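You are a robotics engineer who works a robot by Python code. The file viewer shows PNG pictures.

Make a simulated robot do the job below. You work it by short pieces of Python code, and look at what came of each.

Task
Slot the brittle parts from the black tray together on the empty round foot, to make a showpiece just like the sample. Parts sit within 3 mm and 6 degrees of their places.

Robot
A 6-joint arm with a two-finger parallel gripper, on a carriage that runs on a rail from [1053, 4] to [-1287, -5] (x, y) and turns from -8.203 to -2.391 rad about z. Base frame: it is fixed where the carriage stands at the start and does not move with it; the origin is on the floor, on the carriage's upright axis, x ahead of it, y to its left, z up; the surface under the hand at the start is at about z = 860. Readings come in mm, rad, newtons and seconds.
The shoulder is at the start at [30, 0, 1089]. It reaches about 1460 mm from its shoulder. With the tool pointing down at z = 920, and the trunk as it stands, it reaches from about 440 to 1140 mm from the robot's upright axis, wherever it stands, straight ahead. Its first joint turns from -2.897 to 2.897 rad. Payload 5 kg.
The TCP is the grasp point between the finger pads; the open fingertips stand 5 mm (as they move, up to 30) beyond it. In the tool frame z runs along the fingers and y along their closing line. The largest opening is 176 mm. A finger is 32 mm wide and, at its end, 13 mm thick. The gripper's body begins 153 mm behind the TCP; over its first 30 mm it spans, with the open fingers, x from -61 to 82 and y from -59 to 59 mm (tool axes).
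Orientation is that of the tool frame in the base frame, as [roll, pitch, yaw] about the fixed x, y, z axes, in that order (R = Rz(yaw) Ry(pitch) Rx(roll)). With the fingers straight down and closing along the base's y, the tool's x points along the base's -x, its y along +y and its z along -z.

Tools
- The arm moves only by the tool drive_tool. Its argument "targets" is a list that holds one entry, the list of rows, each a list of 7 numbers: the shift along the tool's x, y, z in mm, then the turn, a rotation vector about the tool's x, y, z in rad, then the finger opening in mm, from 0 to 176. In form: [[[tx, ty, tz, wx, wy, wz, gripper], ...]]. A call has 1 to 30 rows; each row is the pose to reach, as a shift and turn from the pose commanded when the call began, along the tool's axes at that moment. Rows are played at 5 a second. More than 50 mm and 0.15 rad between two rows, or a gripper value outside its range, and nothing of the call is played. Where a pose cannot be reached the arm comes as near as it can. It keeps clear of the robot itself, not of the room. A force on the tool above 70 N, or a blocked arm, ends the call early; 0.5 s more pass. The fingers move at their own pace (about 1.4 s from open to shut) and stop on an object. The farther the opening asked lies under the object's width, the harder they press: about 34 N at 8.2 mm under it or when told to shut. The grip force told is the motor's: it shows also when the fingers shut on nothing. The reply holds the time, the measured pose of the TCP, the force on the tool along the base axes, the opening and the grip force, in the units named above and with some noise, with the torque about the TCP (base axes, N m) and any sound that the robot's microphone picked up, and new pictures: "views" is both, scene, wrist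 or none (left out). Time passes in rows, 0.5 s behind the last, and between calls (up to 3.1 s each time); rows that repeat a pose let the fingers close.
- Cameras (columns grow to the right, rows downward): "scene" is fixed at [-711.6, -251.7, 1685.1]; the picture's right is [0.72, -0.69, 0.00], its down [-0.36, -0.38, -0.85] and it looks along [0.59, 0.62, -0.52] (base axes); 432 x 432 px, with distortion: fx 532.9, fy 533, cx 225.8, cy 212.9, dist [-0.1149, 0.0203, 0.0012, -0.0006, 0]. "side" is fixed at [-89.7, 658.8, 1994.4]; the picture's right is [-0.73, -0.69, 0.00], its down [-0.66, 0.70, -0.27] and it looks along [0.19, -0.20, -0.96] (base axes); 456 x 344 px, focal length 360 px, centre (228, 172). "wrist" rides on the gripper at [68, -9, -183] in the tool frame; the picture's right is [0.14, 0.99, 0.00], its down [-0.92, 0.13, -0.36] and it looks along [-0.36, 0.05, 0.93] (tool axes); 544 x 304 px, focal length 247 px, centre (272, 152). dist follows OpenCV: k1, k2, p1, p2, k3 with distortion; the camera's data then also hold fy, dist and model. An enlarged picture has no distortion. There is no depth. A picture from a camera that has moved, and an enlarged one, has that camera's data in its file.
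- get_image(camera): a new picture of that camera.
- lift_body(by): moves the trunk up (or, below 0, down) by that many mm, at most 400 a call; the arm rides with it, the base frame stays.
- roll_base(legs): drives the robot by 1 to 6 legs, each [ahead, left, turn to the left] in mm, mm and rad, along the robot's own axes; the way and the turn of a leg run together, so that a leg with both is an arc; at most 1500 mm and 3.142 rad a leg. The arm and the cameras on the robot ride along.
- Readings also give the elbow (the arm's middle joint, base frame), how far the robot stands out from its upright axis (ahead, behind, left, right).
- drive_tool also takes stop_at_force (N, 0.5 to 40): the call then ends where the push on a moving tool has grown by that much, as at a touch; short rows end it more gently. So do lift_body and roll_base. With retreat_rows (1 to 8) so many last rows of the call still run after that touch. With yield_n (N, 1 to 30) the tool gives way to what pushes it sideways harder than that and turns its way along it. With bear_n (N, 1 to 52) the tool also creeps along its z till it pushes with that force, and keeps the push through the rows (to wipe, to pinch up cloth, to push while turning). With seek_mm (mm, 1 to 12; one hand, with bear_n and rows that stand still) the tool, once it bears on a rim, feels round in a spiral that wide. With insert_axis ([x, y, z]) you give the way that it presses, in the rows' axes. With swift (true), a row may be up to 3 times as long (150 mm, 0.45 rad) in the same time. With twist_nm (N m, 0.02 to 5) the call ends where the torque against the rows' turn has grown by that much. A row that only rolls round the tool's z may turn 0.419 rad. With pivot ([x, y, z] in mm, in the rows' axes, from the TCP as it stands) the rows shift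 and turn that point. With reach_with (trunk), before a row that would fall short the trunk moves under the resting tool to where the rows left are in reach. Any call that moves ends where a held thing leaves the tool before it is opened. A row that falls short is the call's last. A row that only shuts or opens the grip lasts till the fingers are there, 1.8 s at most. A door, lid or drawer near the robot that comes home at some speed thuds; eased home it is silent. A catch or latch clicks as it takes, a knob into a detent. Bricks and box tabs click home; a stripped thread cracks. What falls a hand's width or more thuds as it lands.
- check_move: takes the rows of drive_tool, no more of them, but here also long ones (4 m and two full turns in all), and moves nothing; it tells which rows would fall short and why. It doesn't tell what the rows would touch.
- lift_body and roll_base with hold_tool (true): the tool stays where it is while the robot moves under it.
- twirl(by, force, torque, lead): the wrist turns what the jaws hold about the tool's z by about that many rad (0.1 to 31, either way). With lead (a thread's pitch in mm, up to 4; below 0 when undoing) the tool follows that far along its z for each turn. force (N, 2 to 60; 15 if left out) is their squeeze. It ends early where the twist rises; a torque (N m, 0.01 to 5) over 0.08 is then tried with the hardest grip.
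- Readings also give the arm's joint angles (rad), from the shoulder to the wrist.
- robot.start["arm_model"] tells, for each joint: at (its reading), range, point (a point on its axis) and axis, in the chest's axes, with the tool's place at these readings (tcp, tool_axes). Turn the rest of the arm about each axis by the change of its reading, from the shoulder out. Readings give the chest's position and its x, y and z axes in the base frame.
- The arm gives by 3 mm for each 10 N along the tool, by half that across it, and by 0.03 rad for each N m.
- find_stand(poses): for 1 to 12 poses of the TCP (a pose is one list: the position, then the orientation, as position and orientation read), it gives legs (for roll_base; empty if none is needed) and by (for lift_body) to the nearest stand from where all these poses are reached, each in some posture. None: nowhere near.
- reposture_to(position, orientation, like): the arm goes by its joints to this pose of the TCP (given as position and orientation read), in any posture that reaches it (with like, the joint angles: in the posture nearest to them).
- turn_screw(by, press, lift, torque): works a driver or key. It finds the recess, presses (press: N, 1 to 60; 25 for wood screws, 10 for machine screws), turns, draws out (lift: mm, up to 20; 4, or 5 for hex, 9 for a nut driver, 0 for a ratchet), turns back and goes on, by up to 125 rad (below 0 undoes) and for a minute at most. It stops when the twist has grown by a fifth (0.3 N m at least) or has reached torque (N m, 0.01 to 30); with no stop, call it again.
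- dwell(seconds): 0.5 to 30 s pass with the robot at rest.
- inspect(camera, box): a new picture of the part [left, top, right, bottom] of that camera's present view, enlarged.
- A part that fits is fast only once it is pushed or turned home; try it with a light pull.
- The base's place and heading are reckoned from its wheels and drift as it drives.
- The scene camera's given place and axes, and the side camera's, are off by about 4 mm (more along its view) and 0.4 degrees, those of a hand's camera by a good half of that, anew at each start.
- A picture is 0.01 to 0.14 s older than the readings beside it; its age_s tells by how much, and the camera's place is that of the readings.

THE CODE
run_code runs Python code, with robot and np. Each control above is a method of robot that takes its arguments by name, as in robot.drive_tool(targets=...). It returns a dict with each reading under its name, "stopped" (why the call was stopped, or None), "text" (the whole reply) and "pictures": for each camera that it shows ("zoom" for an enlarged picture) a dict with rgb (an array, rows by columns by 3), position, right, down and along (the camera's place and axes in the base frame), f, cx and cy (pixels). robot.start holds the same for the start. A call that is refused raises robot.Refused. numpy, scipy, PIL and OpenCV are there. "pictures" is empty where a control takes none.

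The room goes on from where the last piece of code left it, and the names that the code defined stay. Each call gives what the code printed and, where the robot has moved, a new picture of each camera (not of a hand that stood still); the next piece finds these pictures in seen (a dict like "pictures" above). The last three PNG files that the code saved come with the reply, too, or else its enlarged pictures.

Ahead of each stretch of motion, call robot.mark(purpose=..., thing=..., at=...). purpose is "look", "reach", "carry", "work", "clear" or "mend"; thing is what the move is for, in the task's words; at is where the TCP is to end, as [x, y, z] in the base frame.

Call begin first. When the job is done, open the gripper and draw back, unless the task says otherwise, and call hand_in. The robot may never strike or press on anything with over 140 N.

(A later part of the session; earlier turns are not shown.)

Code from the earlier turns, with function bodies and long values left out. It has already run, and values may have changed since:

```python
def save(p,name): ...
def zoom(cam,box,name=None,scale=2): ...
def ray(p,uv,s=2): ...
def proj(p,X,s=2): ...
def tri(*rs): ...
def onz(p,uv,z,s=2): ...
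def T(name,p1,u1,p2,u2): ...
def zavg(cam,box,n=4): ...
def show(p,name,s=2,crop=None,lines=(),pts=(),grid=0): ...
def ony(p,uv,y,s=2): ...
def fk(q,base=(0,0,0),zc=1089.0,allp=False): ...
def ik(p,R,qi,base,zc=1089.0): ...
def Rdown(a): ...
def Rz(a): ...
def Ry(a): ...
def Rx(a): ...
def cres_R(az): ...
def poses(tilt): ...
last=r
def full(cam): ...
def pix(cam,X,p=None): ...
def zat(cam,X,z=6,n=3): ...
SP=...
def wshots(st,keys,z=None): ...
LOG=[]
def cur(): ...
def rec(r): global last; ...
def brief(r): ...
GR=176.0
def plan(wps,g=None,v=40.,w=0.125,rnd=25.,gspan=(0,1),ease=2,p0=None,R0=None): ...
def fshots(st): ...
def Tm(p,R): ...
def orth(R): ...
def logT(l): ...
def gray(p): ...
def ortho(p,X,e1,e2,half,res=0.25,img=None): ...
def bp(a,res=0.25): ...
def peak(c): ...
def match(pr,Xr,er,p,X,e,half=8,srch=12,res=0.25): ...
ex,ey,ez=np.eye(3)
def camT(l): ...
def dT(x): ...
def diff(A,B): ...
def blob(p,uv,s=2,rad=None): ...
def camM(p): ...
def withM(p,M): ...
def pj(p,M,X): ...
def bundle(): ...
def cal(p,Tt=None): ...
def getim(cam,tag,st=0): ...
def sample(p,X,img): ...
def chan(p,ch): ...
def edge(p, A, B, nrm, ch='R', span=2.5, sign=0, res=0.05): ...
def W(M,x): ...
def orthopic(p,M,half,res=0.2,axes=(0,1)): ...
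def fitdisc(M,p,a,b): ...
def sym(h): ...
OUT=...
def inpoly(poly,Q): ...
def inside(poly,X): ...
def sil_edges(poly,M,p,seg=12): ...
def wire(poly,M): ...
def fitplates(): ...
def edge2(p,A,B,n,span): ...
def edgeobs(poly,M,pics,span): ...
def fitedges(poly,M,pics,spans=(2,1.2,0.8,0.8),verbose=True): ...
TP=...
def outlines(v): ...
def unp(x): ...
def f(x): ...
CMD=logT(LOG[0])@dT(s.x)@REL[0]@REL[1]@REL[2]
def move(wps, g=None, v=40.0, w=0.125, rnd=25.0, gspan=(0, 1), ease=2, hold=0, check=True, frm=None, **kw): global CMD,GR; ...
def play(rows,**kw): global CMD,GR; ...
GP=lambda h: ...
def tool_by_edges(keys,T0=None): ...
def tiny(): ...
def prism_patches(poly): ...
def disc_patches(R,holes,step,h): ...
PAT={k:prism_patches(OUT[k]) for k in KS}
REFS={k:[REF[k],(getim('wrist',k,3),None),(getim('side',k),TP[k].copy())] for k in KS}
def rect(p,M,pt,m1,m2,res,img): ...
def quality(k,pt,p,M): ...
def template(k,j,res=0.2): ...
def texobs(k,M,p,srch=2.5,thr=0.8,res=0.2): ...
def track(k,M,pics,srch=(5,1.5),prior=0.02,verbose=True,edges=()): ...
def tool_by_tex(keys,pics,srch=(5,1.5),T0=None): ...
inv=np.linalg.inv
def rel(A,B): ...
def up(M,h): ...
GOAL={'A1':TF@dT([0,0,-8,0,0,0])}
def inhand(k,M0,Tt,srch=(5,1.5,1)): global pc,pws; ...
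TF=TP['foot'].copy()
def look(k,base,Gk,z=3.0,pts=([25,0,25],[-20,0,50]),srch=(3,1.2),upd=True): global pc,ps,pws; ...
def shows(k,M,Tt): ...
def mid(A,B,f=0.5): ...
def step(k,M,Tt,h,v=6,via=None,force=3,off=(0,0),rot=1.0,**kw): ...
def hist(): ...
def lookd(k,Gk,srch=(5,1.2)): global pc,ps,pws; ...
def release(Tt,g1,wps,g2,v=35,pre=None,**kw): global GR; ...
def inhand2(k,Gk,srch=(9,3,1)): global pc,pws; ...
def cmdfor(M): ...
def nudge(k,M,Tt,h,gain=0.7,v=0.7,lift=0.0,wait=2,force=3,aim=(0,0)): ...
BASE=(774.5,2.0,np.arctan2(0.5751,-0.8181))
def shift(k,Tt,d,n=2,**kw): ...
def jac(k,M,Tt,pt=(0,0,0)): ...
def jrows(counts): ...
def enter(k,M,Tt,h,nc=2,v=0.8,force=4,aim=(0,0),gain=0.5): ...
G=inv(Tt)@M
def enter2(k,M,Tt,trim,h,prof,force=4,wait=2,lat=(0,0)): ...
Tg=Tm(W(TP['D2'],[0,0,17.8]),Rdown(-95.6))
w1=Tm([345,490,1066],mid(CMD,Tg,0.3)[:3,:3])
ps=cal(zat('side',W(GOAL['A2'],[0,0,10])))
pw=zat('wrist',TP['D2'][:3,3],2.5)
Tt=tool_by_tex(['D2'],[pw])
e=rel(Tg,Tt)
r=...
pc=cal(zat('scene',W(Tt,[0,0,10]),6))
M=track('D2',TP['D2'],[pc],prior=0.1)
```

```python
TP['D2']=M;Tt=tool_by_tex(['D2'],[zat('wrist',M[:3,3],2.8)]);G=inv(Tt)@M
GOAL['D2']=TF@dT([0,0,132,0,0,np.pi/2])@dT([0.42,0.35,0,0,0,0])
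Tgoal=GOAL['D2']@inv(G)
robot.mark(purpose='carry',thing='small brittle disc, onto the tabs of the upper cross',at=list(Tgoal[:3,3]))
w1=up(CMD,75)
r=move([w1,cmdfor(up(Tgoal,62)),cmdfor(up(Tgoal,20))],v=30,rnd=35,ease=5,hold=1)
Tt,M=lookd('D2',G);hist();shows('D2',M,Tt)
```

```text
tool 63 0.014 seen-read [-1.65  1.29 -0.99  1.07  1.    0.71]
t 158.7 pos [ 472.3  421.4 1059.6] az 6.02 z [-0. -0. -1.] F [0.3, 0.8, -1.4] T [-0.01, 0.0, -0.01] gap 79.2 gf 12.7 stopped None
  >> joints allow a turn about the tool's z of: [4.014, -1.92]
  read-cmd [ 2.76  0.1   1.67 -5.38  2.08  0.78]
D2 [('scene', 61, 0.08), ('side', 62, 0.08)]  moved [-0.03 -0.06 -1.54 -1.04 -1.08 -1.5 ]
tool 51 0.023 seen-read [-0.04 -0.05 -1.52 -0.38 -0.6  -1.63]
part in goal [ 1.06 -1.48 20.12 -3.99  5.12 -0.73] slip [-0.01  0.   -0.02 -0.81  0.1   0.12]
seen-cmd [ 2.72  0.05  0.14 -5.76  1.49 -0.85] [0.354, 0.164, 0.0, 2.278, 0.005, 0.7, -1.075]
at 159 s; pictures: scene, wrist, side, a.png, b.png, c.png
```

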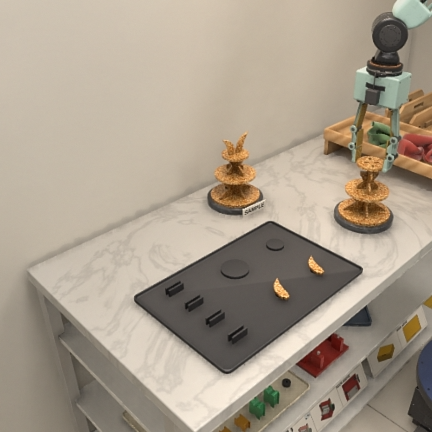

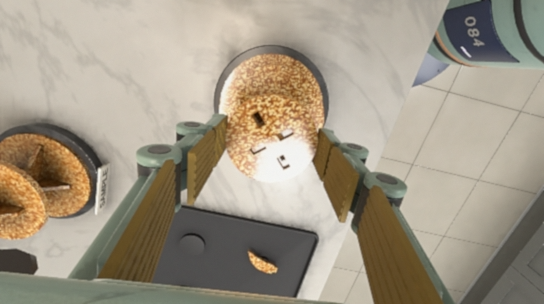

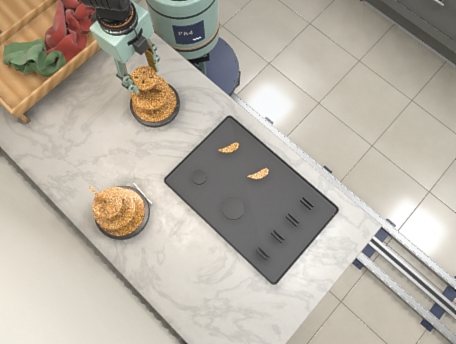

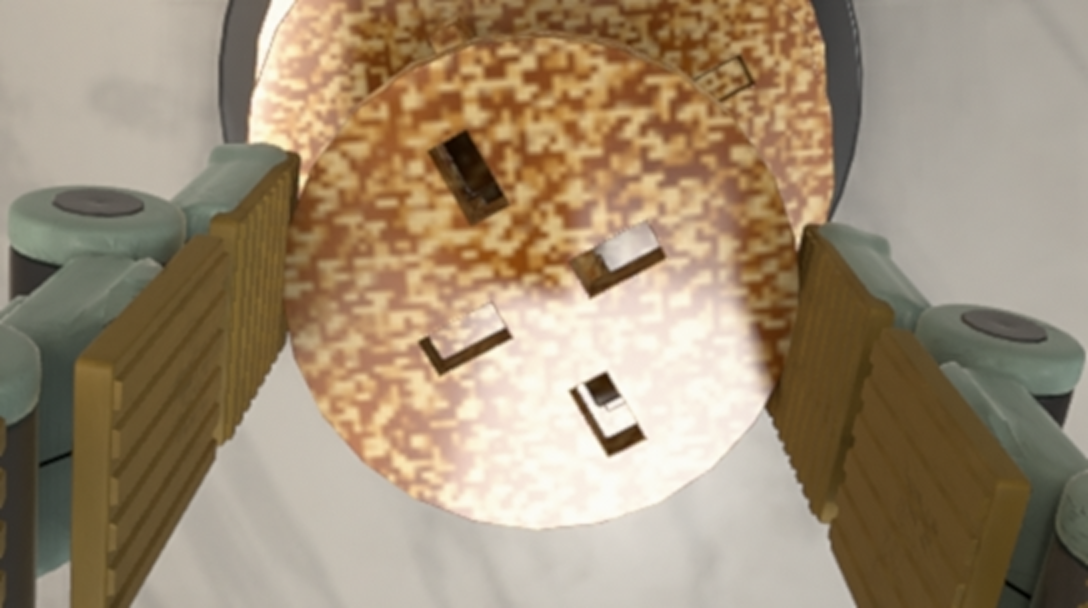

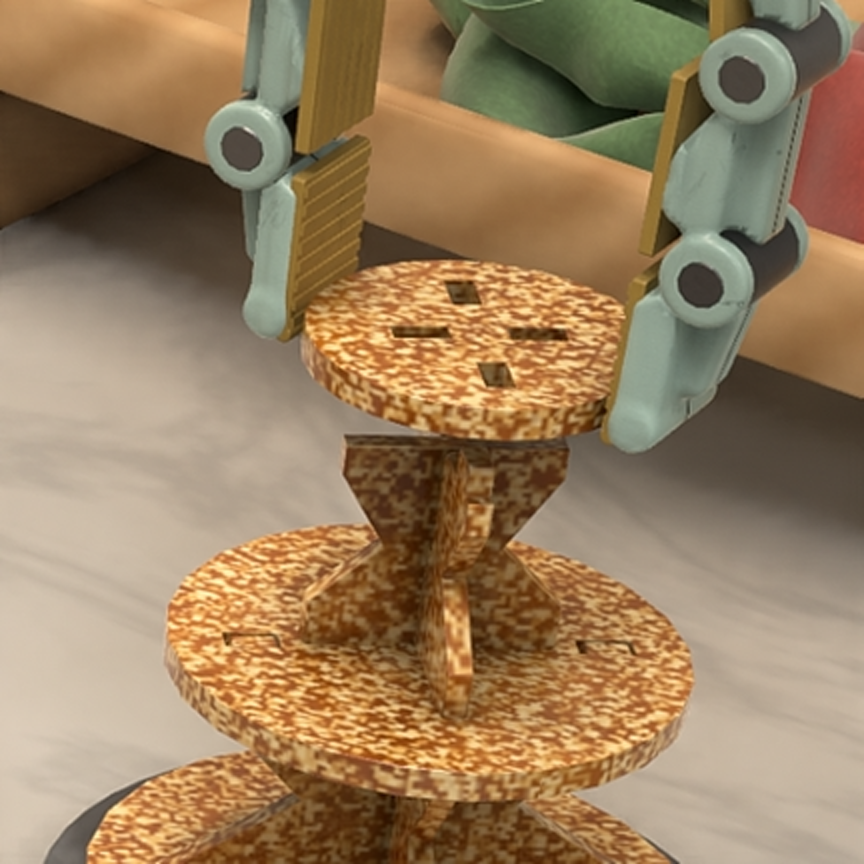

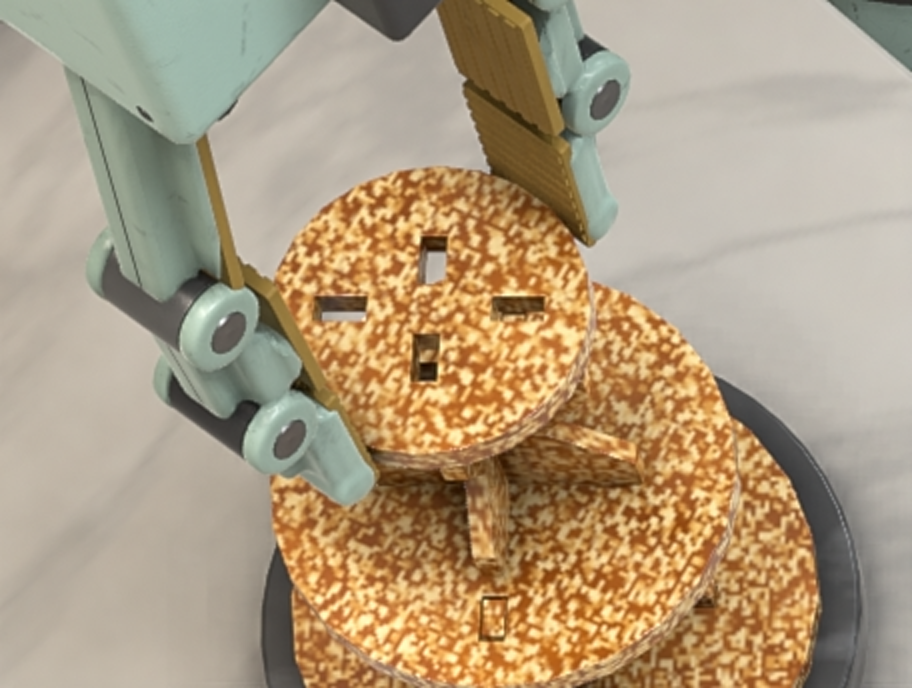

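```python
for k in ('D1','A2'): TP[k]=track(k,TP[k],[pc,ps],srch=(2,1),prior=0.1)
print('tabs in goal',W(inv(GOAL['D2'])@TP['A2'],[0,0,61.5]))
r=step('D2',M,Tt,9.5,v=3,via=16,rot=0.0,off=(0.5,-0.8),hold=2)
Tt,M=lookd('D2',G);hist();tiny();print(jac('D2',M,Tt,(0,0,-8)))
```

```text
D1 [('scene', 27, 0.06), ('side', 26, 0.06)]  moved [ 0.14  0.22  0.02 -0.06  0.37 -0.01]
A2 [('scene', 4, 0.06), ('side', 6, 0.09)]  moved [ 0.21  0.1   0.15 -0.15 -4.09 -4.09]
tabs in goal [-0.11  0.15 -0.22]
t 160.3 pos [ 470.1  421.7 1048.6] az 5.90 z [-0. -0. -1.] F [0.5, 0.8, 0.2] T [0.01, -0.02, -0.02] gap 79.2 gf 13.0 stopped None
  >> mean force: [0.14, -0.16, -0.47]
  >> joints allow a turn about the tool's z of: [4.014, -1.92]
  read-cmd [ 1.41  0.23  1.29 -5.37  2.09 -1.22]
D2 [('scene', 61, 0.02), ('side', 63, 0.01)]  moved [ 0.59  0.11 -1.42  0.15 -1.4  -0.  ]
tool 50 0.021 seen-read [ 0.58  0.1  -1.46  0.51 -0.57 -0.08]
part in goal [ 0.24 -0.06  9.24 -3.34  4.08 -1.22] slip [ 0.   -0.    0.03 -0.83 -0.35  0.08]
seen-cmd [ 1.99  0.33 -0.17 -4.86  1.52 -1.3 ] [0.353, 0.178, 0.0, 2.286, 0.005, 0.674, -1.073]
[[ 1.14 -0.17 -0.    0.    0.   -2.34]
 [-0.02 -0.15 -1.15 -2.31  0.34 -0.  ]
 [-0.24 -1.61 -0.77 -2.31  0.34 -0.  ]
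 [-0.52  0.08  0.    0.22  1.45 -1.82]
 [-0.13 -0.83 -0.   -2.31  0.35  0.  ]
 [-0.   -0.    0.   -0.    0.01 -2.34]]
at 160 s; pictures: scene, wrist, side, t.png
```

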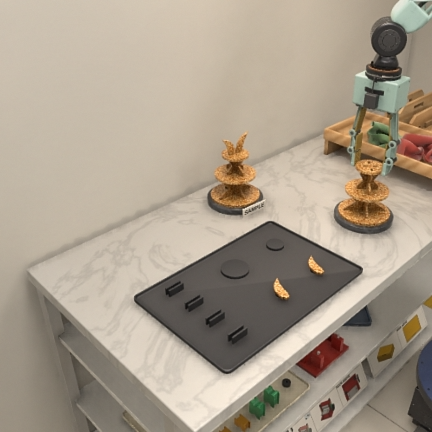

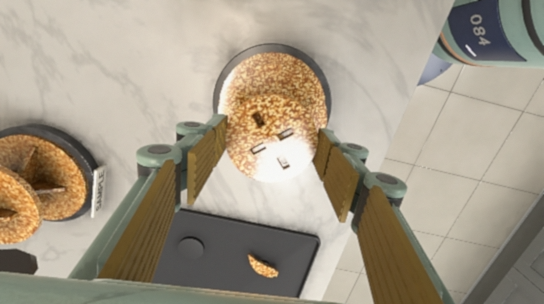

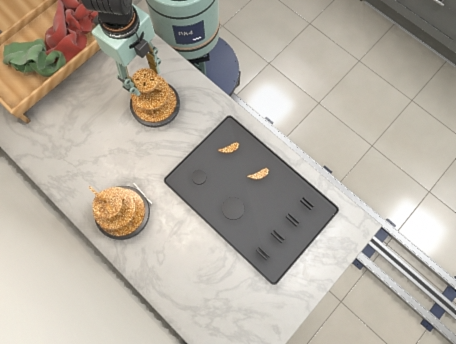

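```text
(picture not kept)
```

```python
def enter(k,M,Tt,h,dirc,nc=3,v=0.8,force=4,aim=(0,0),gain=0.5):
    e=rel(M,GOAL[k]);rows=jrows([np.array(dirc)*c for c in np.arange(0.5,nc+0.1,0.5)])
    d=-(e[:2]-aim)*gain;end=np.r_[Tt[:3,:3].T@GOAL[k][:3,:3]@[d[0],d[1],h-e[2]],0,0,0,GR];a=np.array(rows[-1])
    n=int(np.ceil(np.linalg.norm(end[:3]-a[:3])/v));rows+=[list(a+(end-a)*(i+1)/n) for i in range(n)]
    for q in rows: q[6]=GR
    return play(rows,stop_at_force=force)
r=enter('D2',M,Tt,0.9,[0,1,0,0.08,-0.25,0])
Tt,M=lookd('D2',G);hist();show(pc,'a.png');show(ps,'b.png')
```

```text
t 162.1 pos [ 469.8  422.4 1046.6] az 5.90 z [-0. -0. -1.] F [-1.1, 0.3, 0.0] T [0.02, -0.02, 0.02] gap 79.2 gf 13.3 stopped stopped in row 6: the force on the tool changed by as much as was asked; the commanded pose now lies on the row's line, as far along as the tool got
  >> joints allow a turn about the tool's z of: [4.014, -1.92]
  >> stopped in row 6: the force on the tool changed by as much as was asked; the commanded pose now lies on the row's line, as far along as the tool got
  read-cmd [ 1.41  0.23  1.29 -5.37  2.09 -1.22]
D2 [('scene', 61, 0.02), ('side', 62, 0.02)]  moved [-0.09 -0.27 -1.11  0.47 -1.84 -0.19]
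tool 49 0.02 seen-read [-0.09 -0.28 -1.12  0.51 -0.94 -0.34]
part in goal [-0.27  0.84  7.56 -3.4   3.54 -1.41] slip [-0.01  0.01  0.01 -0.65 -0.62  0.15]
seen-cmd [ 1.32 -0.05  0.17 -4.86  1.15 -1.56] [0.351, 0.182, 0.0, 2.286, 0.003, 0.67, -1.072]
at 162 s; pictures: scene, wrist, side, a.png, b.png
```

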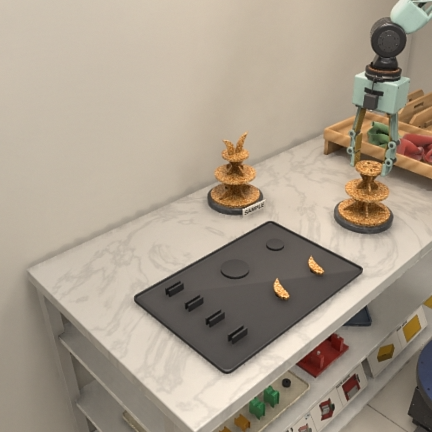

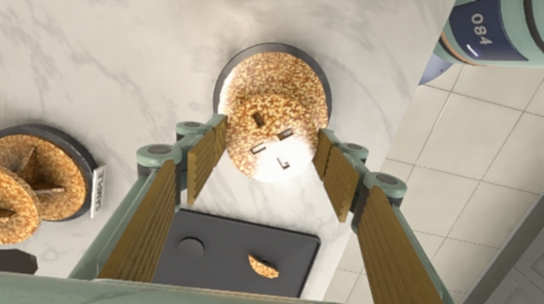

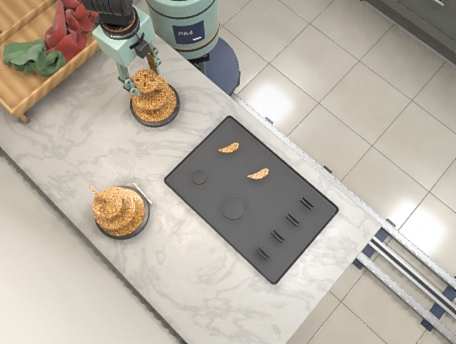

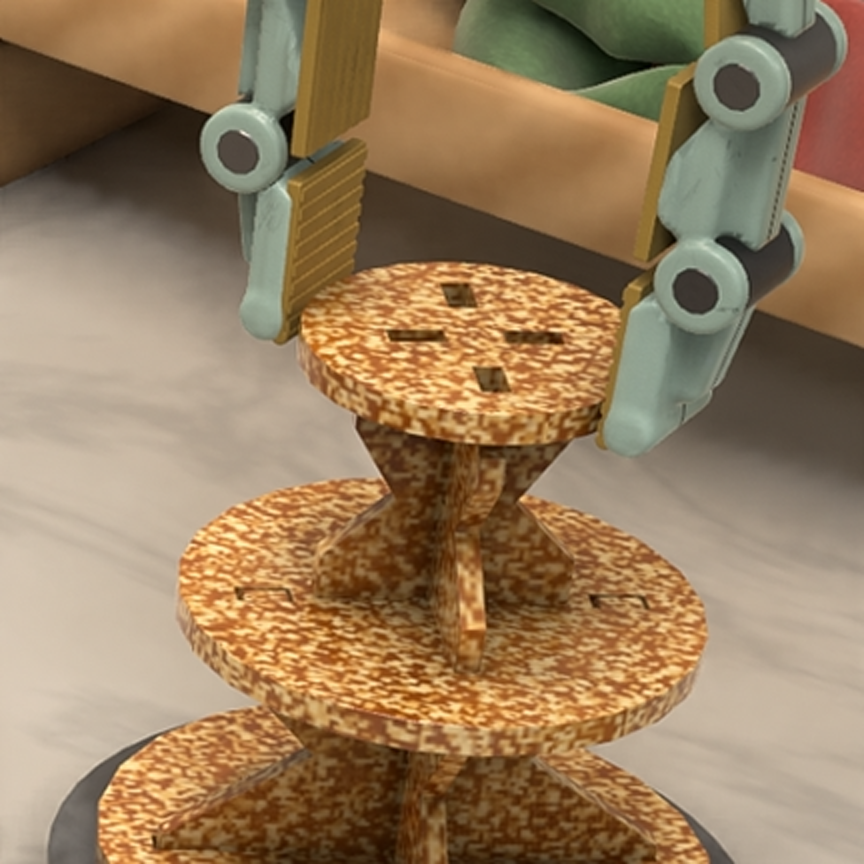

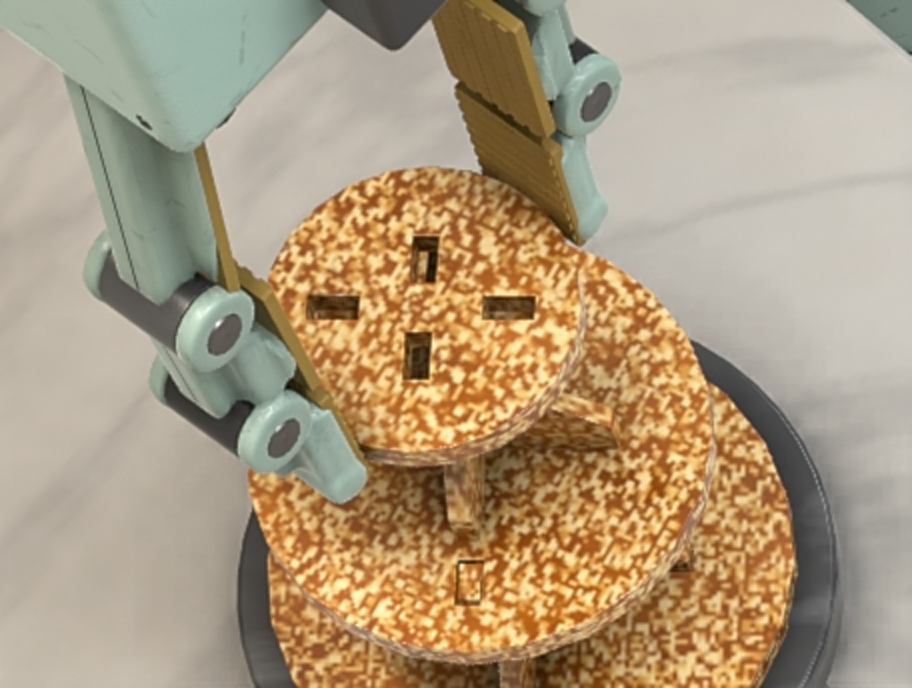

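```python
r=play(jrows([[0,-0.4,0,0,0.85,0]]*3),stop_at_force=4)
Tt,M=lookd('D2',G);hist();tiny()
for k in ('D1','A2'): TP[k]=track(k,TP[k],[pc,ps],srch=(2,1),prior=0.1)
print('tabs in goal',W(inv(GOAL['D2'])@TP['A2'],[0,0,61.5]))
```

```text
t 162.9 pos [ 470.   421.7 1046.5] az 5.79 z [ 0. -0. -1.] F [-0.7, 0.5, -0.9] T [-0.05, -0.07, -0.03] gap 79.2 gf 13.1 stopped None
  >> mean force: [-0.03, -0.72, -0.63]
  >> joints allow a turn about the tool's z of: [4.014, -1.92]
  read-cmd [ 1.26  0.04  0.73 -7.76 -4.68 -3.24]
D2 [('scene', 61, 0.02), ('side', 62, 0.02)]  moved [ 0.47 -0.27 -1.19 -1.31  0.42  1.88]
tool 48 0.024 seen-read [ 0.49 -0.26 -1.2  -0.59  0.73  1.69]
part in goal [ -0.13  -0.31   7.37 -10.58   3.25  -1.35] slip [-0.01  0.01  0.01 -0.74  0.27  0.19]
seen-cmd [ 1.75 -0.21 -0.47 -8.35 -3.96 -1.54] [0.351, 0.183, 0.0, 2.285, 0.002, 0.679, -1.068]
D1 [('scene', 27, 0.02), ('side', 23, 0.02)]  moved [ 0.21 -0.11 -0.29  0.24 -0.74  0.01]
A2 [('scene', 3, 0.05), ('side', 4, 0.04)]  moved [ 0.24 -0.05 -0.27  0.68  1.18  2.88]
tabs in goal [ 0.06 -0.13 -0.5 ]
at 163 s; pictures: scene, wrist, side, t.png
```

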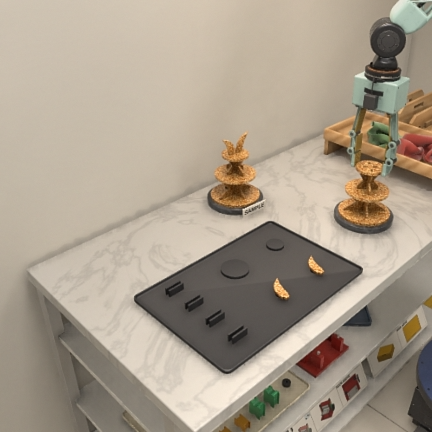

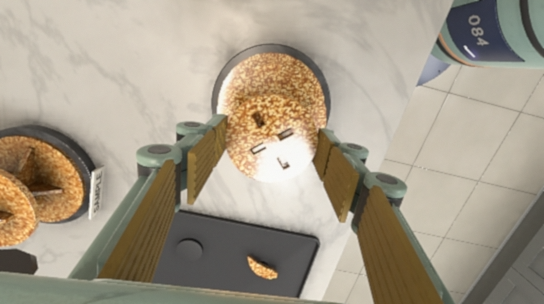

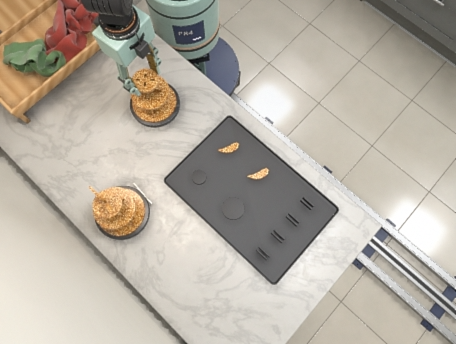

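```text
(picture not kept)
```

```python
r=enter('D2',M,Tt,0.8,[0,1,0,0,0,0],nc=1.5,force=5,gain=0.8)
Tt,M=lookd('D2',G);hist();show(pc,'a.png');show(ps,'b.png')
```

```text
t 165.3 pos [ 468.3  422.2 1040.8] az 5.90 z [ 0. -0. -1.] F [0.6, 0.4, -0.2] T [-0.03, 0.01, 0.0] gap 79.2 gf 12.8 stopped None
  >> joints allow a turn about the tool's z of: [4.014, -1.92]
  read-cmd [-0.32  0.24  1.6  -7.76 -4.69 -1.24]
D2 [('scene', 61, 0.02), ('side', 63, 0.02)]  moved [ 1.43 -0.08 -2.01 -1.66 -0.18  0.17]
tool 47 0.019 seen-read [ 1.45 -0.06 -2.04 -1.17  0.84 -0.12]
part in goal [ -0.2    0.7    0.86 -11.24   3.05  -1.06] slip [-0.    0.    0.03 -1.05 -0.41  0.29]
seen-cmd [ 1.12  0.18 -0.43 -8.93 -3.85 -1.35] [0.351, 0.194, 0.0, 2.29, 0.002, 0.663, -1.068]
at 165 s; pictures: scene, wrist, side, a.png, b.png
```

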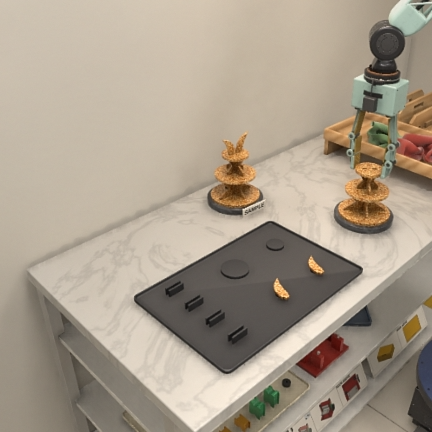

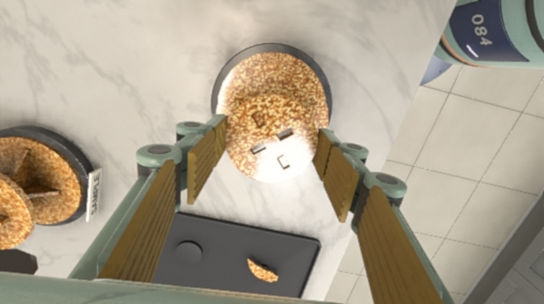

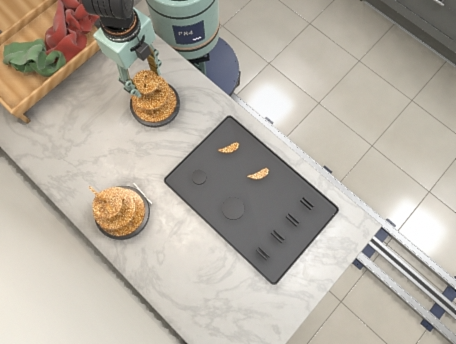

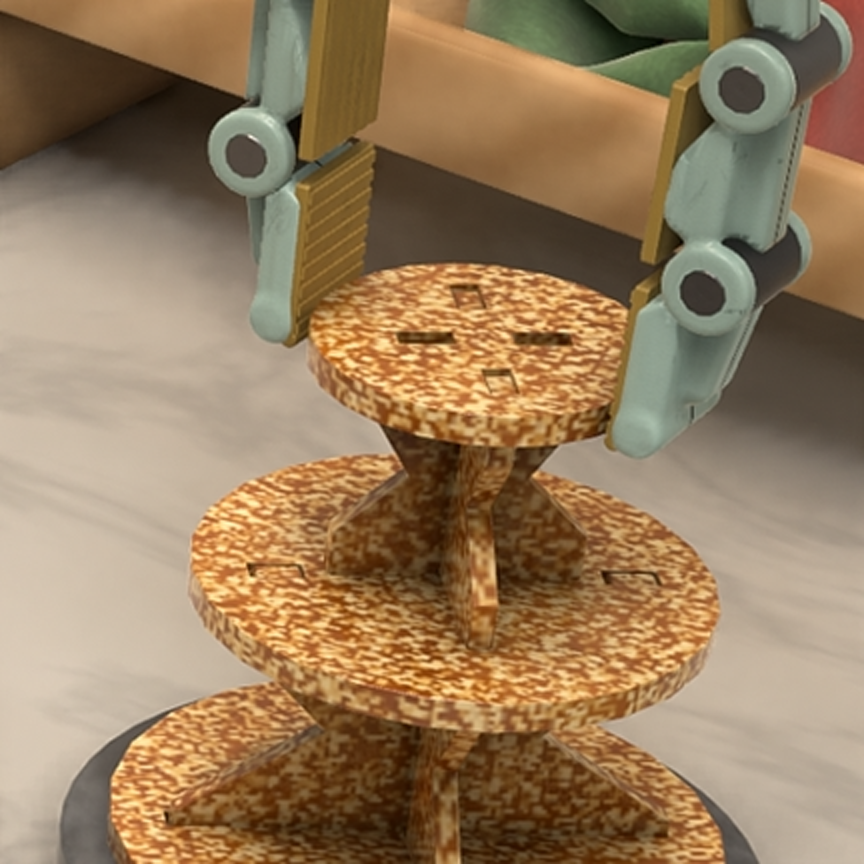

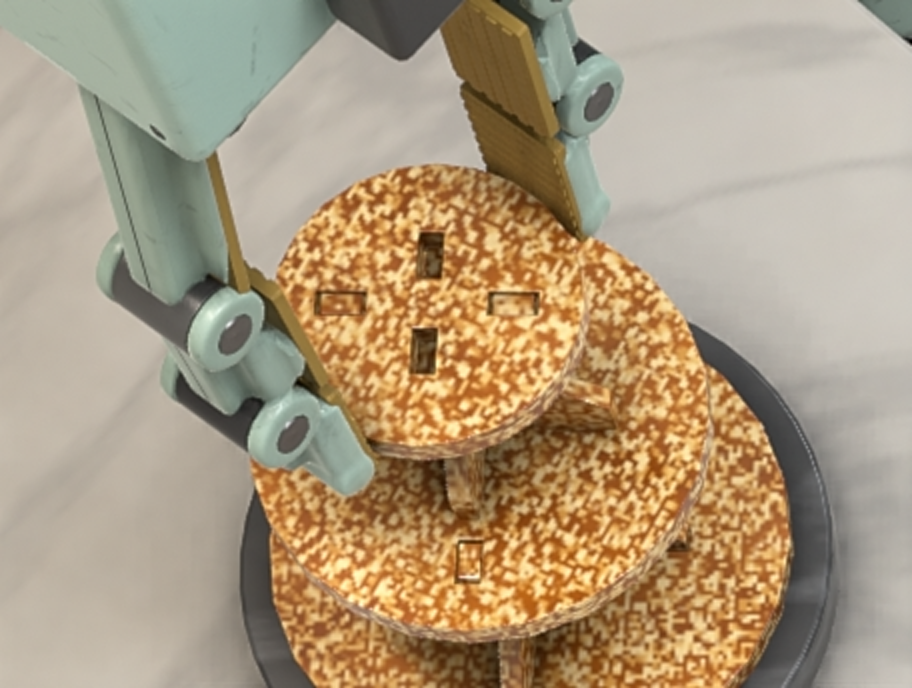

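```python
Ps=[];h=3.8
for x in np.arange(-8,30,4.):
    for z in np.arange(-3,50,4.):
        g=np.array([(x+a,z+b) for a in np.linspace(-h-.6,h+.6,5) for b in np.linspace(-h-.6,h+.6,5)])
        if inpoly(OUT['C'],g).all():
            for s in (1,-1): Ps.append((np.array([x,s*3,z]),ex,ez,h,h,s*ey))
Ps+=[q for q in prism_patches(OUT['C']) if q[0][1]==0]
RL=Rz(0.35)@np.c_[ex,-ez,ey]
for k,o in (('C1',[35.4,341.3,875.95]),('C2',[165.5,342.1,876.0])):
    OUT[k]=OUT['C'];PAT[k]=Ps
    TP[k],O,rs=fitedges(OUT[k],Tm(o,RL),[getim('scene',k),getim('side',k)]+([getim('wrist',k,2)] if k=='C1' else []))
    print([(o[3][:2],o[4],round(float(-x),2)) for o,x in zip(O,rs) if abs(x)>0.12])
    e=rel(TP[k],Tm(o,RL));print(e);TP[k]=Tm(o,RL)@dT([e[0],0,e[2],0,e[4]/1000,0])
    REFS[k]=[(getim('side',k),TP[k].copy())]
def cgrasp(th=24.8,al=10,tv=4.0,h0=7.7):
    th,al=np.radians([th,al]);t=np.array([np.sin(th),0,np.cos(th)]);n=np.array([np.cos(th),0,-np.sin(th)]);u=-ey
    x=t*np.cos(al)-u*np.sin(al);z=-u*np.cos(al)-t*np.sin(al);R=np.c_[x,np.cross(z,x),z]
    V=np.array([-5.25,0,29.9]);P0=V+11.2*n-tv*t
    return Tm(P0-R@[-16,0,25.6-(11-h0)/np.cos(al)],R)
CG=cgrasp()
def finger_box(g,tip=25.6): return [np.array([[16,s*g/2,tip],[16,s*(g/2+13),tip],[-16,s*(g/2+13),tip],[-16,s*g/2,tip],[16,s*g/2,tip]]) for s in (1,-1)]
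Tg=TP['C2']@CG;print(Tg,[W(Tg,b)[:4,2] for b in finger_box(22.4)])
L=wire(OUT['C'],TP['C2'])[1:]+[W(Tg,b) for b in finger_box(22.4)]
show(cal(zat('side',SP['C2'],10)),'a.png',lines=L);p=cal(zat('scene',[172,365,875],14));p['rgb']=255*(p['rgb']/255)**0.5;show(p,'b.png',lines=L)
GOAL['C2']=TF@dT([13.5,0,132,0,0,0]);GOAL['C1']=TF@dT([-13.5,0,132,0,0,np.pi])
for k in ('C2','C1'):
    for nm,X in (('pick',TP[k]@CG),('place',GOAL[k]@CG),('back',GOAL[k]@CG@dT([0,0,-50,0,0,0]))):
        w=X[:3,3]-333*X[:3,2];q,e,m=ik(X[:3,3],X[:3,:3],[BASE[2]-np.arctan2(w[1],w[0]-775),0.6,0,2.0,0.3 if nm=='pick' else (-1 if k=='C2' else 0.8),1.2,-1.9 if nm=='pick' else 0.4],BASE);print(k,nm,w,q,round(e,2),round(m,2))
```

```text
34 edges, med 0.044 bias [-0.14 -0.16 -0.11] [ 35.41 341.29 875.99] [-89.83   1.02  -0.01]
[('sc', (10, -1), -0.24), ('sc', (11, 0), -0.28), ('si', (6, -1), -0.21), ('si', (13, 1), -0.41), ('wr', (10, -1), -0.16)]
[ 0.01 -0.04 -0.01  3.07  6.35 17.85]
26 edges, med 0.041 bias [-0.13 -0.08  0.  ] [165.43 342.02 875.86] [-90.35  -0.05  -0.04]
[('sc', (3, 1), -0.2), ('sc', (10, -1), -0.14), ('sc', (12, 1), -0.17), ('si', (2, 0), -0.18), ('si', (10, 1), -0.2), ('si', (10, 0), -0.31), ('si', (13, 1), 0.14)]
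[-0.07  0.14 -0.08 -6.07  6.73 -0.89]
[[  0.41   0.91  -0.07 176.93]
 [  0.89  -0.42  -0.16 381.39]
 [ -0.17   0.    -0.98 895.13]
 [  0.     0.     0.     1.  ]] [array([867.14, 867.14, 872.7 , 872.7 ]), array([867.14, 867.14, 872.7 , 872.7 ])]
C2 pick [ 201.21  433.87 1223.07] [ 0.03  0.6   0.    1.99  0.3   0.61 -2.04] 0.0 0.57
C2 place [ 250.82  147.87 1112.77] [-0.36  0.65  0.    2.4  -1.07  1.45  0.36] 0.0 0.16
C2 back [ 217.39  111.54 1120.67] [-0.44  0.65  0.    2.35 -0.98  1.49  0.32] 0.0 0.22
C1 pick [  71.16  433.15 1223.02] [-0.07  0.71  0.    1.73  0.26  0.74 -1.88] 0.0 0.83
C1 place [ 689.9   694.44 1112.52] [0.87 0.74 0.   2.04 0.82 1.65 0.7 ] 0.0 0.35
C1 back [ 723.34  730.77 1120.38] [0.92 0.76 0.   1.96 0.78 1.72 0.73] 0.0 0.29
at 165 s; pictures: a.png, b.png
```

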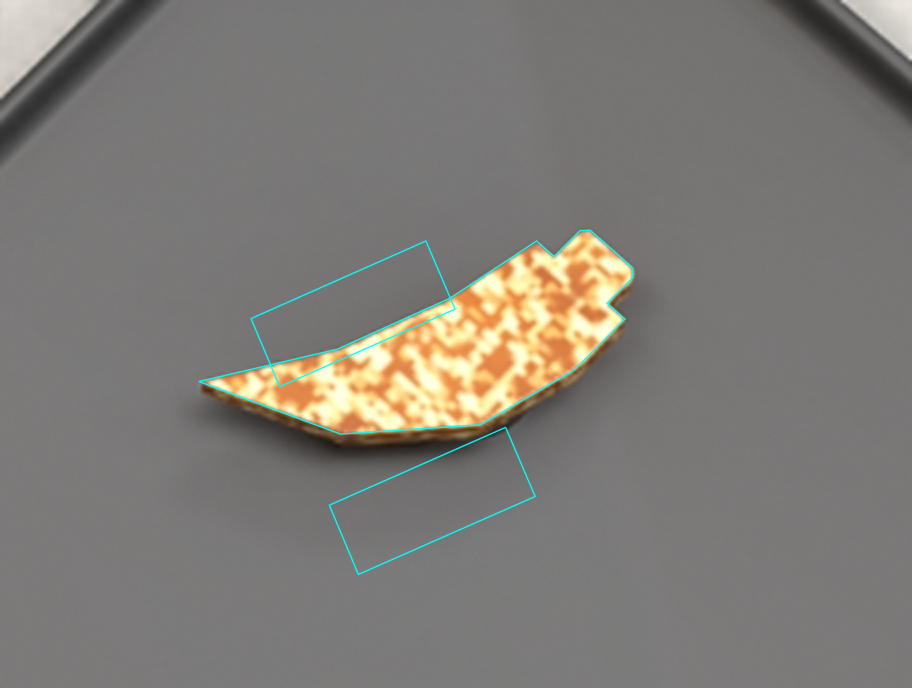

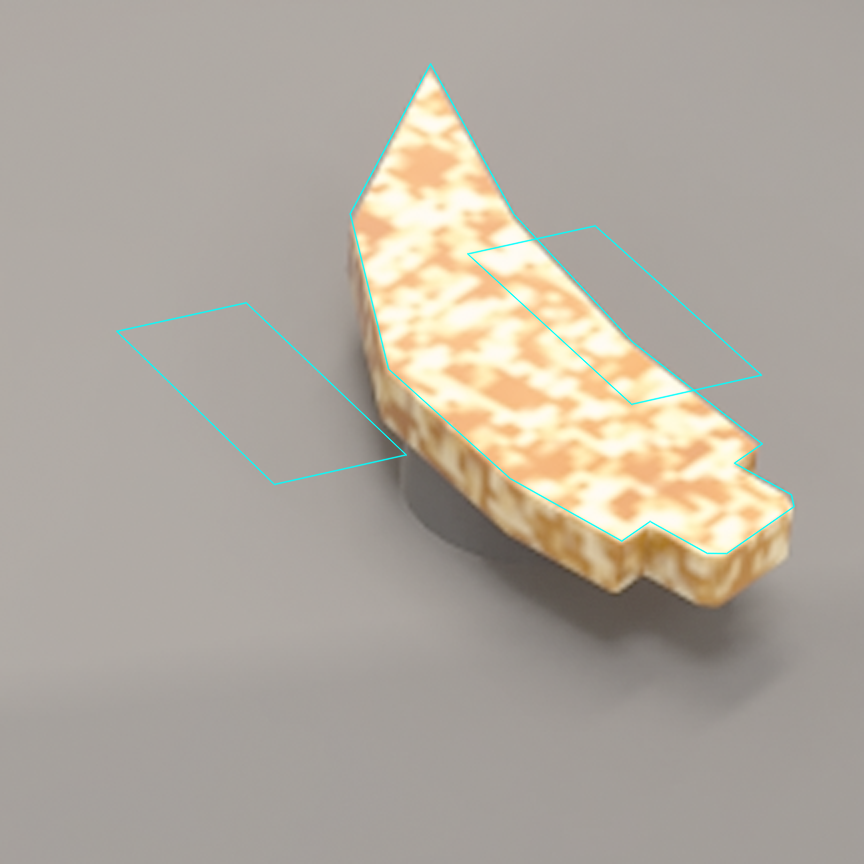

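```python
robot.mark(purpose='clear',thing='small brittle disc',at=list(up(Tt,38)[:3,3]))
r=release(Tt,95,[up(Tt,38)],95,pre=GOAL['D2'][:3,:3]@[-0.1,-0.7,-0.4],v=22)
Tg=TP['C2']@CG
robot.mark(purpose='reach',thing='first brittle crescent',at=list(Tg[:3,3]))
w1=Tm([320,402,1070],mid(CMD,Tg,0.4)[:3,:3])
r=move([w1,Tg@dT([0,0,-75,0,0,0]),Tg@dT([0,0,-22,0,0,0])],g=34,v=40,rnd=45,ease=3,gspan=(0.25,0.85),hold=1)
pc=cal(zat('scene',W(GOAL['A2'],[0,0,25])));ps=cal(zat('side',W(GOAL['A2'],[0,0,35])))
for k in ('D1','A2','B2','D2'): TP[k]=track(k,TP[k],[pc,ps],srch=(3,1),prior=0.05)
NOM={'A1':TF@dT([0,0,-8,0,0,0]),'B1':TF@dT([0,0,-8,0,0,np.pi/2]),'D1':TF@dT([0,0,70,0,0,0]),'A2':TF@dT([0,0,70,0,0,np.pi/2]),'B2':TF@dT([0,0,70,0,0,0]),'D2':TF@dT([0,0,132,0,0,np.pi/2]),'C2':GOAL['C2'].copy(),'C1':GOAL['C1'].copy()}
for k in ('D1','A2','B2','D2'): print(k,rel(TP[k],NOM[k]))
pw=zat('wrist',W(TP['C2'],[8,0,25]),2.8);Tt=tool_by_tex(['C2'],[pw]);print(rel(Tg,Tt));hist();show(pc,'a.png');show(cal(pw,Tt),'b.png',lines=wire(OUT['C'],TP['C2'])[1:]+[W(Tt,b) for b in finger_box(last['finger_gap'],26.3)])
```

```text
t 167.4 pos [ 470.4  421.7 1077.7] az 5.90 z [ 0. -0. -1.] F [-0.5, -0.5, 0.0] T [0.0, 0.01, -0.01] gap 94.2 gf 0.0 stopped None
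  >> joints allow a turn about the tool's z of: [4.014, -1.92]
  read-cmd [ 1.63  0.08  0.5  -7.76 -4.69 -1.24]
t 170.6 pos [179.3 383.6 917. ] az 65.09 z [-0.07 -0.16 -0.98] F [1.2, 0.3, -0.4] T [0.03, 0.04, -0.02] gap 33.8 gf 0.0 stopped None
  >> joints allow a turn about the tool's z of: [4.887, -0.873]
  read-cmd [ 0.77 -1.26  0.2  -5.13 -0.44 -0.88]
D1 [('scene', 28, 0.03), ('side', 26, 0.03)]  moved [-0.14  0.07  0.23 -0.19  0.56 -0.05]
A2 [('scene', 5, 0.08), ('side', 5, 0.12)]  moved [-0.06  0.03  0.23  0.55 -1.85 -1.66]
B2 [('scene', 6, 0.06)]  moved [ 0.13 -0.04  0.09 -2.18 -6.39  2.13]
D2 [('scene', 64, 0.04), ('side', 64, 0.04)]  moved [ 0.62 -0.66 -0.74 10.25  5.62  1.46]
D1 [-0.08  0.1   0.11 -0.25  0.21 -1.01]
A2 [ 0.48  0.24  0.23 -1.65 -2.2  -2.7 ]
B2 [-0.24  0.55  0.19  2.22 -8.27 -1.73]
D2 [0.21 0.14 0.12 0.08 0.14 0.4 ]
tool 27 0.011 seen-read [ 0.82 -0.17 -1.27 -0.06  0.08  0.91]
[ 0.53 -2.09 20.83  2.47  4.55 -0.41]
seen-cmd [ 1.59 -1.43 -1.06 -5.18 -0.36  0.03] [0.04, 0.572, 0.0, 1.983, 0.29, 0.651, -2.028]
at 171 s; pictures: scene, wrist, side, a.png, b.png
```

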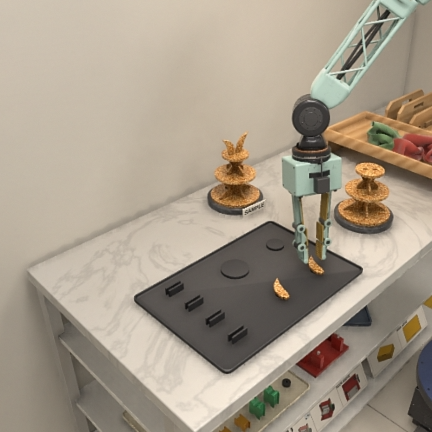

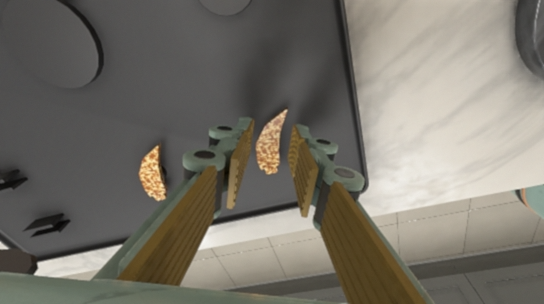

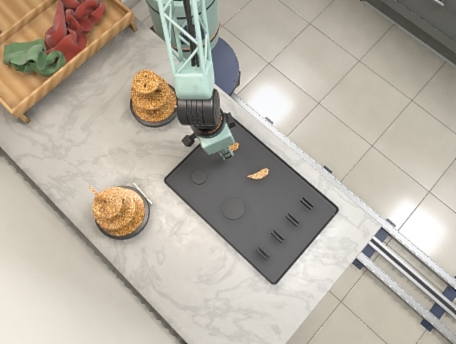

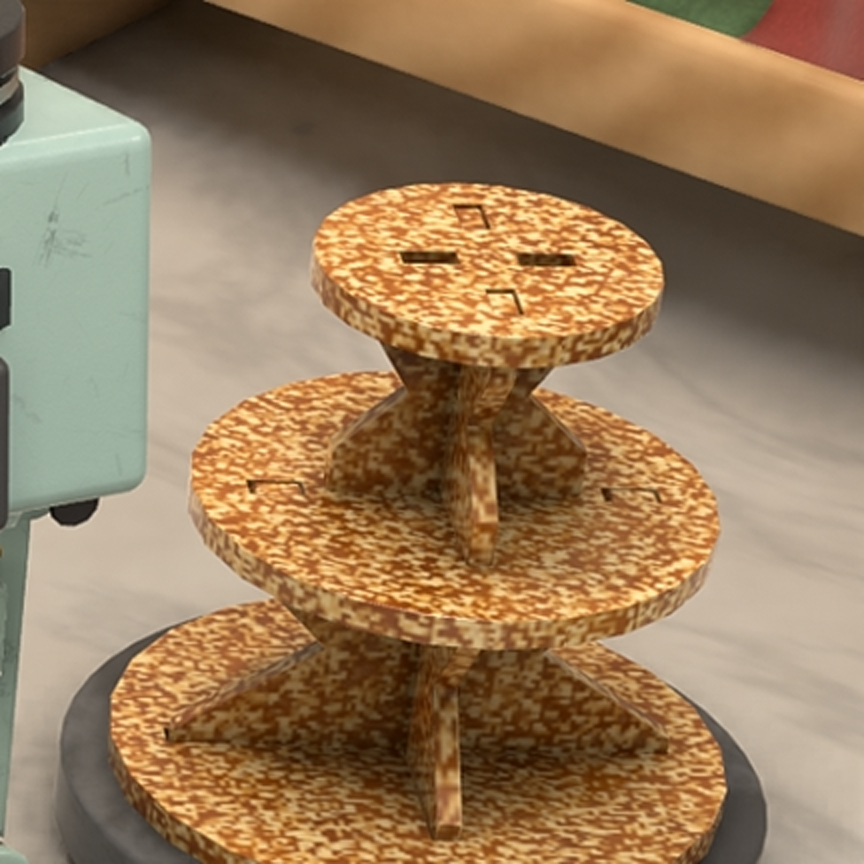

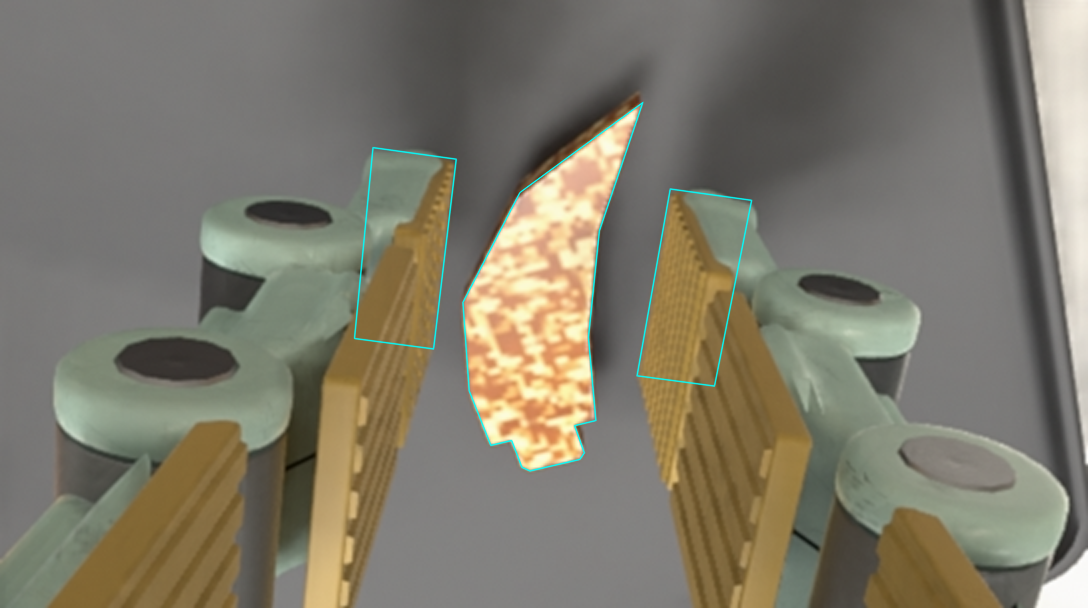

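```python
REFS['C2'].append((cal(pw,Tt),TP['C2'].copy()))
Tg2=Tg@dT([-0.15,0.6,-0.2,0,0,0])
r=move([Tg2@dT([0,0,-14,0,0,0]),Tg2],g=30,v=4,ease=1,rnd=2,frm=Tt,stop_at_force=4,hold=1)
pw=zat('wrist',W(TP['C2'],[8,0,25]),2.8);Tt=tool_by_tex(['C2'],[pw]);e=rel(Tg,Tt);print(e);hist()
show(cal(zat('scene',W(Tt,[0,0,20]),10)),'a.png');show(cal(pw,Tt),'b.png')
```

```text
t 172.3 pos [176.5 381.1 895.8] az 65.09 z [-0.07 -0.16 -0.98] F [0.2, 0.2, 0.3] T [0.02, -0.04, -0.03] gap 29.7 gf 0.1 stopped None
  >> joints allow a turn about the tool's z of: [5.061, -0.873]
  read-cmd [  0.67  -1.47  -0.61 -10.31  -0.8   -0.85]
tool 27 0.009 seen-read [ 0.93 -0.   -0.8   0.27  0.02  0.77]
[ 0.03 -0.58 -0.14  2.36  4.23 -0.53]
seen-cmd [  1.6   -1.48  -1.4  -10.04  -0.78  -0.08] [0.037, 0.599, 0.0, 1.991, 0.305, 0.618, -2.04]
at 172 s; pictures: scene, wrist, side, a.png, b.png
```

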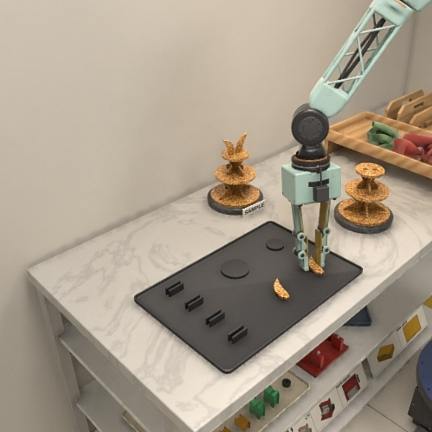

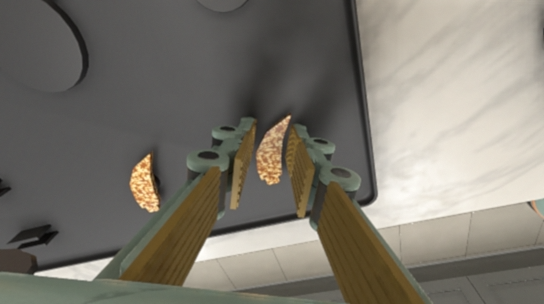

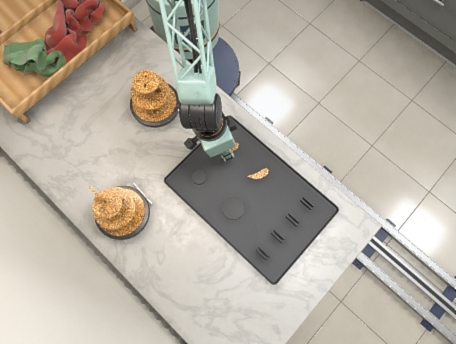

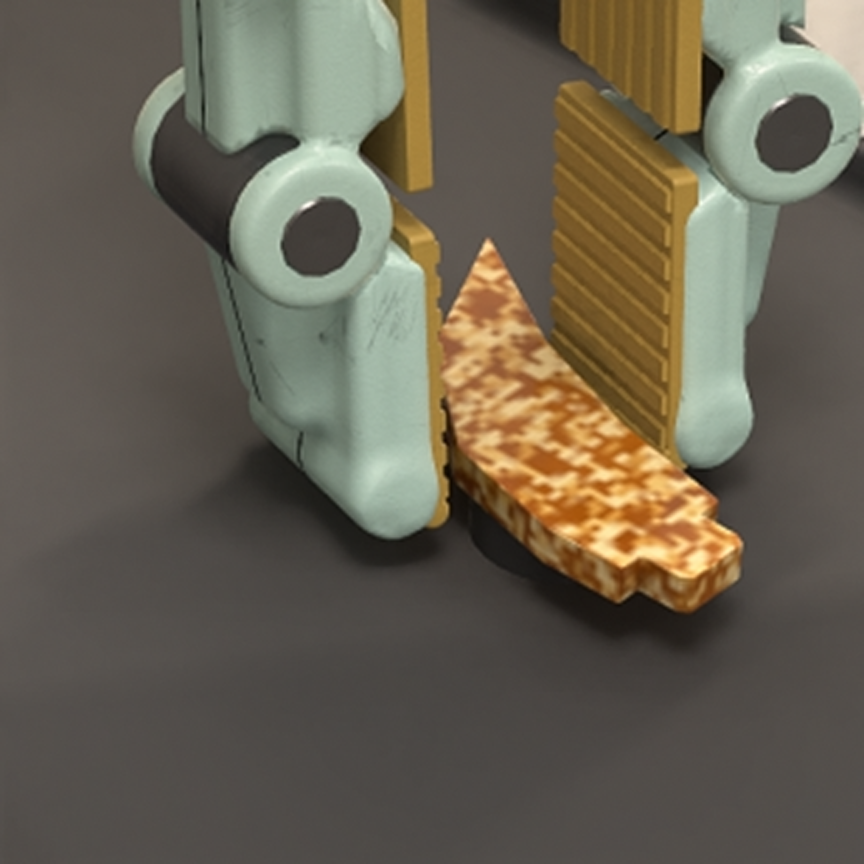

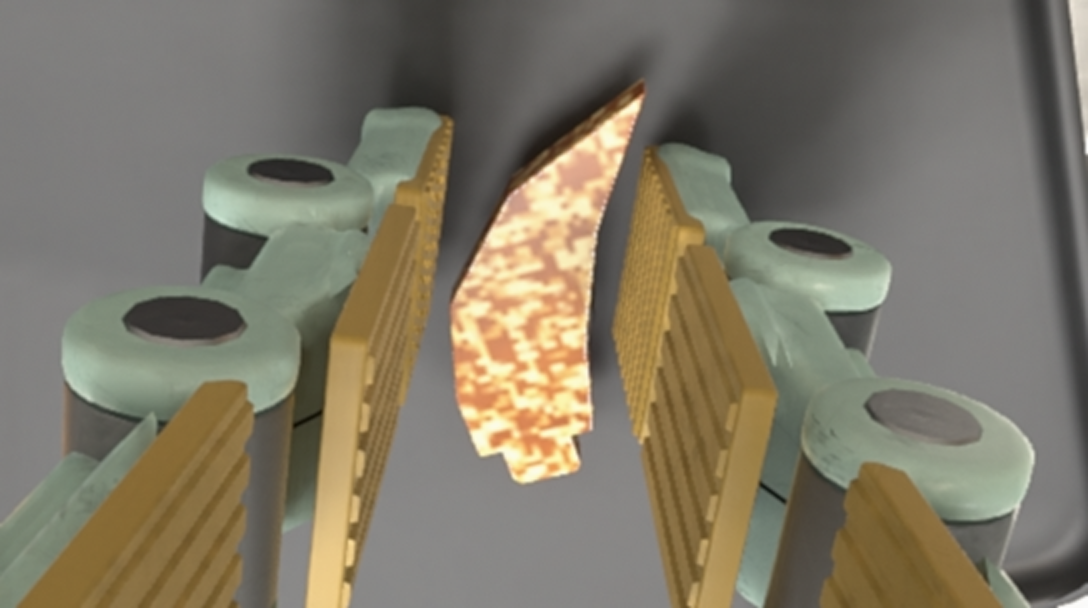

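```python
dl=[0,-0.4,0,0,0,0]
r=play([dl+[25.5],dl+[18],dl+[18]])
def cinhand(k,Gk):
    global pw
    Tr=logT(LOG[-1]);pw=zat('wrist',W(Tr@Gk,[8,0,25]),2.8);Mw=track(k,Tr@Gk,[cal(pw,Tr)],srch=(5,1.5,1),prior=0.01);print('slip',rel(Mw,Tr@Gk));return inv(Tr)@Mw
G=cinhand('C2',inv(CG));show(cal(zat('scene',W(Tt,[0,0,20]),10)),'a.png');show(pw,'b.png')
```

```text
t 173.9 pos [177.1 381.8 897.4] az 65.32 z [-0.06 -0.16 -0.98] F [3.3, 0.1, 3.0] T [-0.18, -0.26, 0.11] gap 23.0 gf 15.9 stopped None
  >> mean force: [1.99, -0.36, 2.81]
  >> joints allow a turn about the tool's z of: [5.061, -0.873]
  read-cmd [  1.63  -0.94   0.99 -10.22 -14.96   5.36]
C2 [('wrist', 27, 0.02)]  moved [-0.21 -0.27  0.35 -0.8   9.45 -0.82]
slip [-0.21 -0.35 -0.27 -0.77  0.76  9.46]
at 174 s; pictures: scene, wrist, side, a.png, b.png
```

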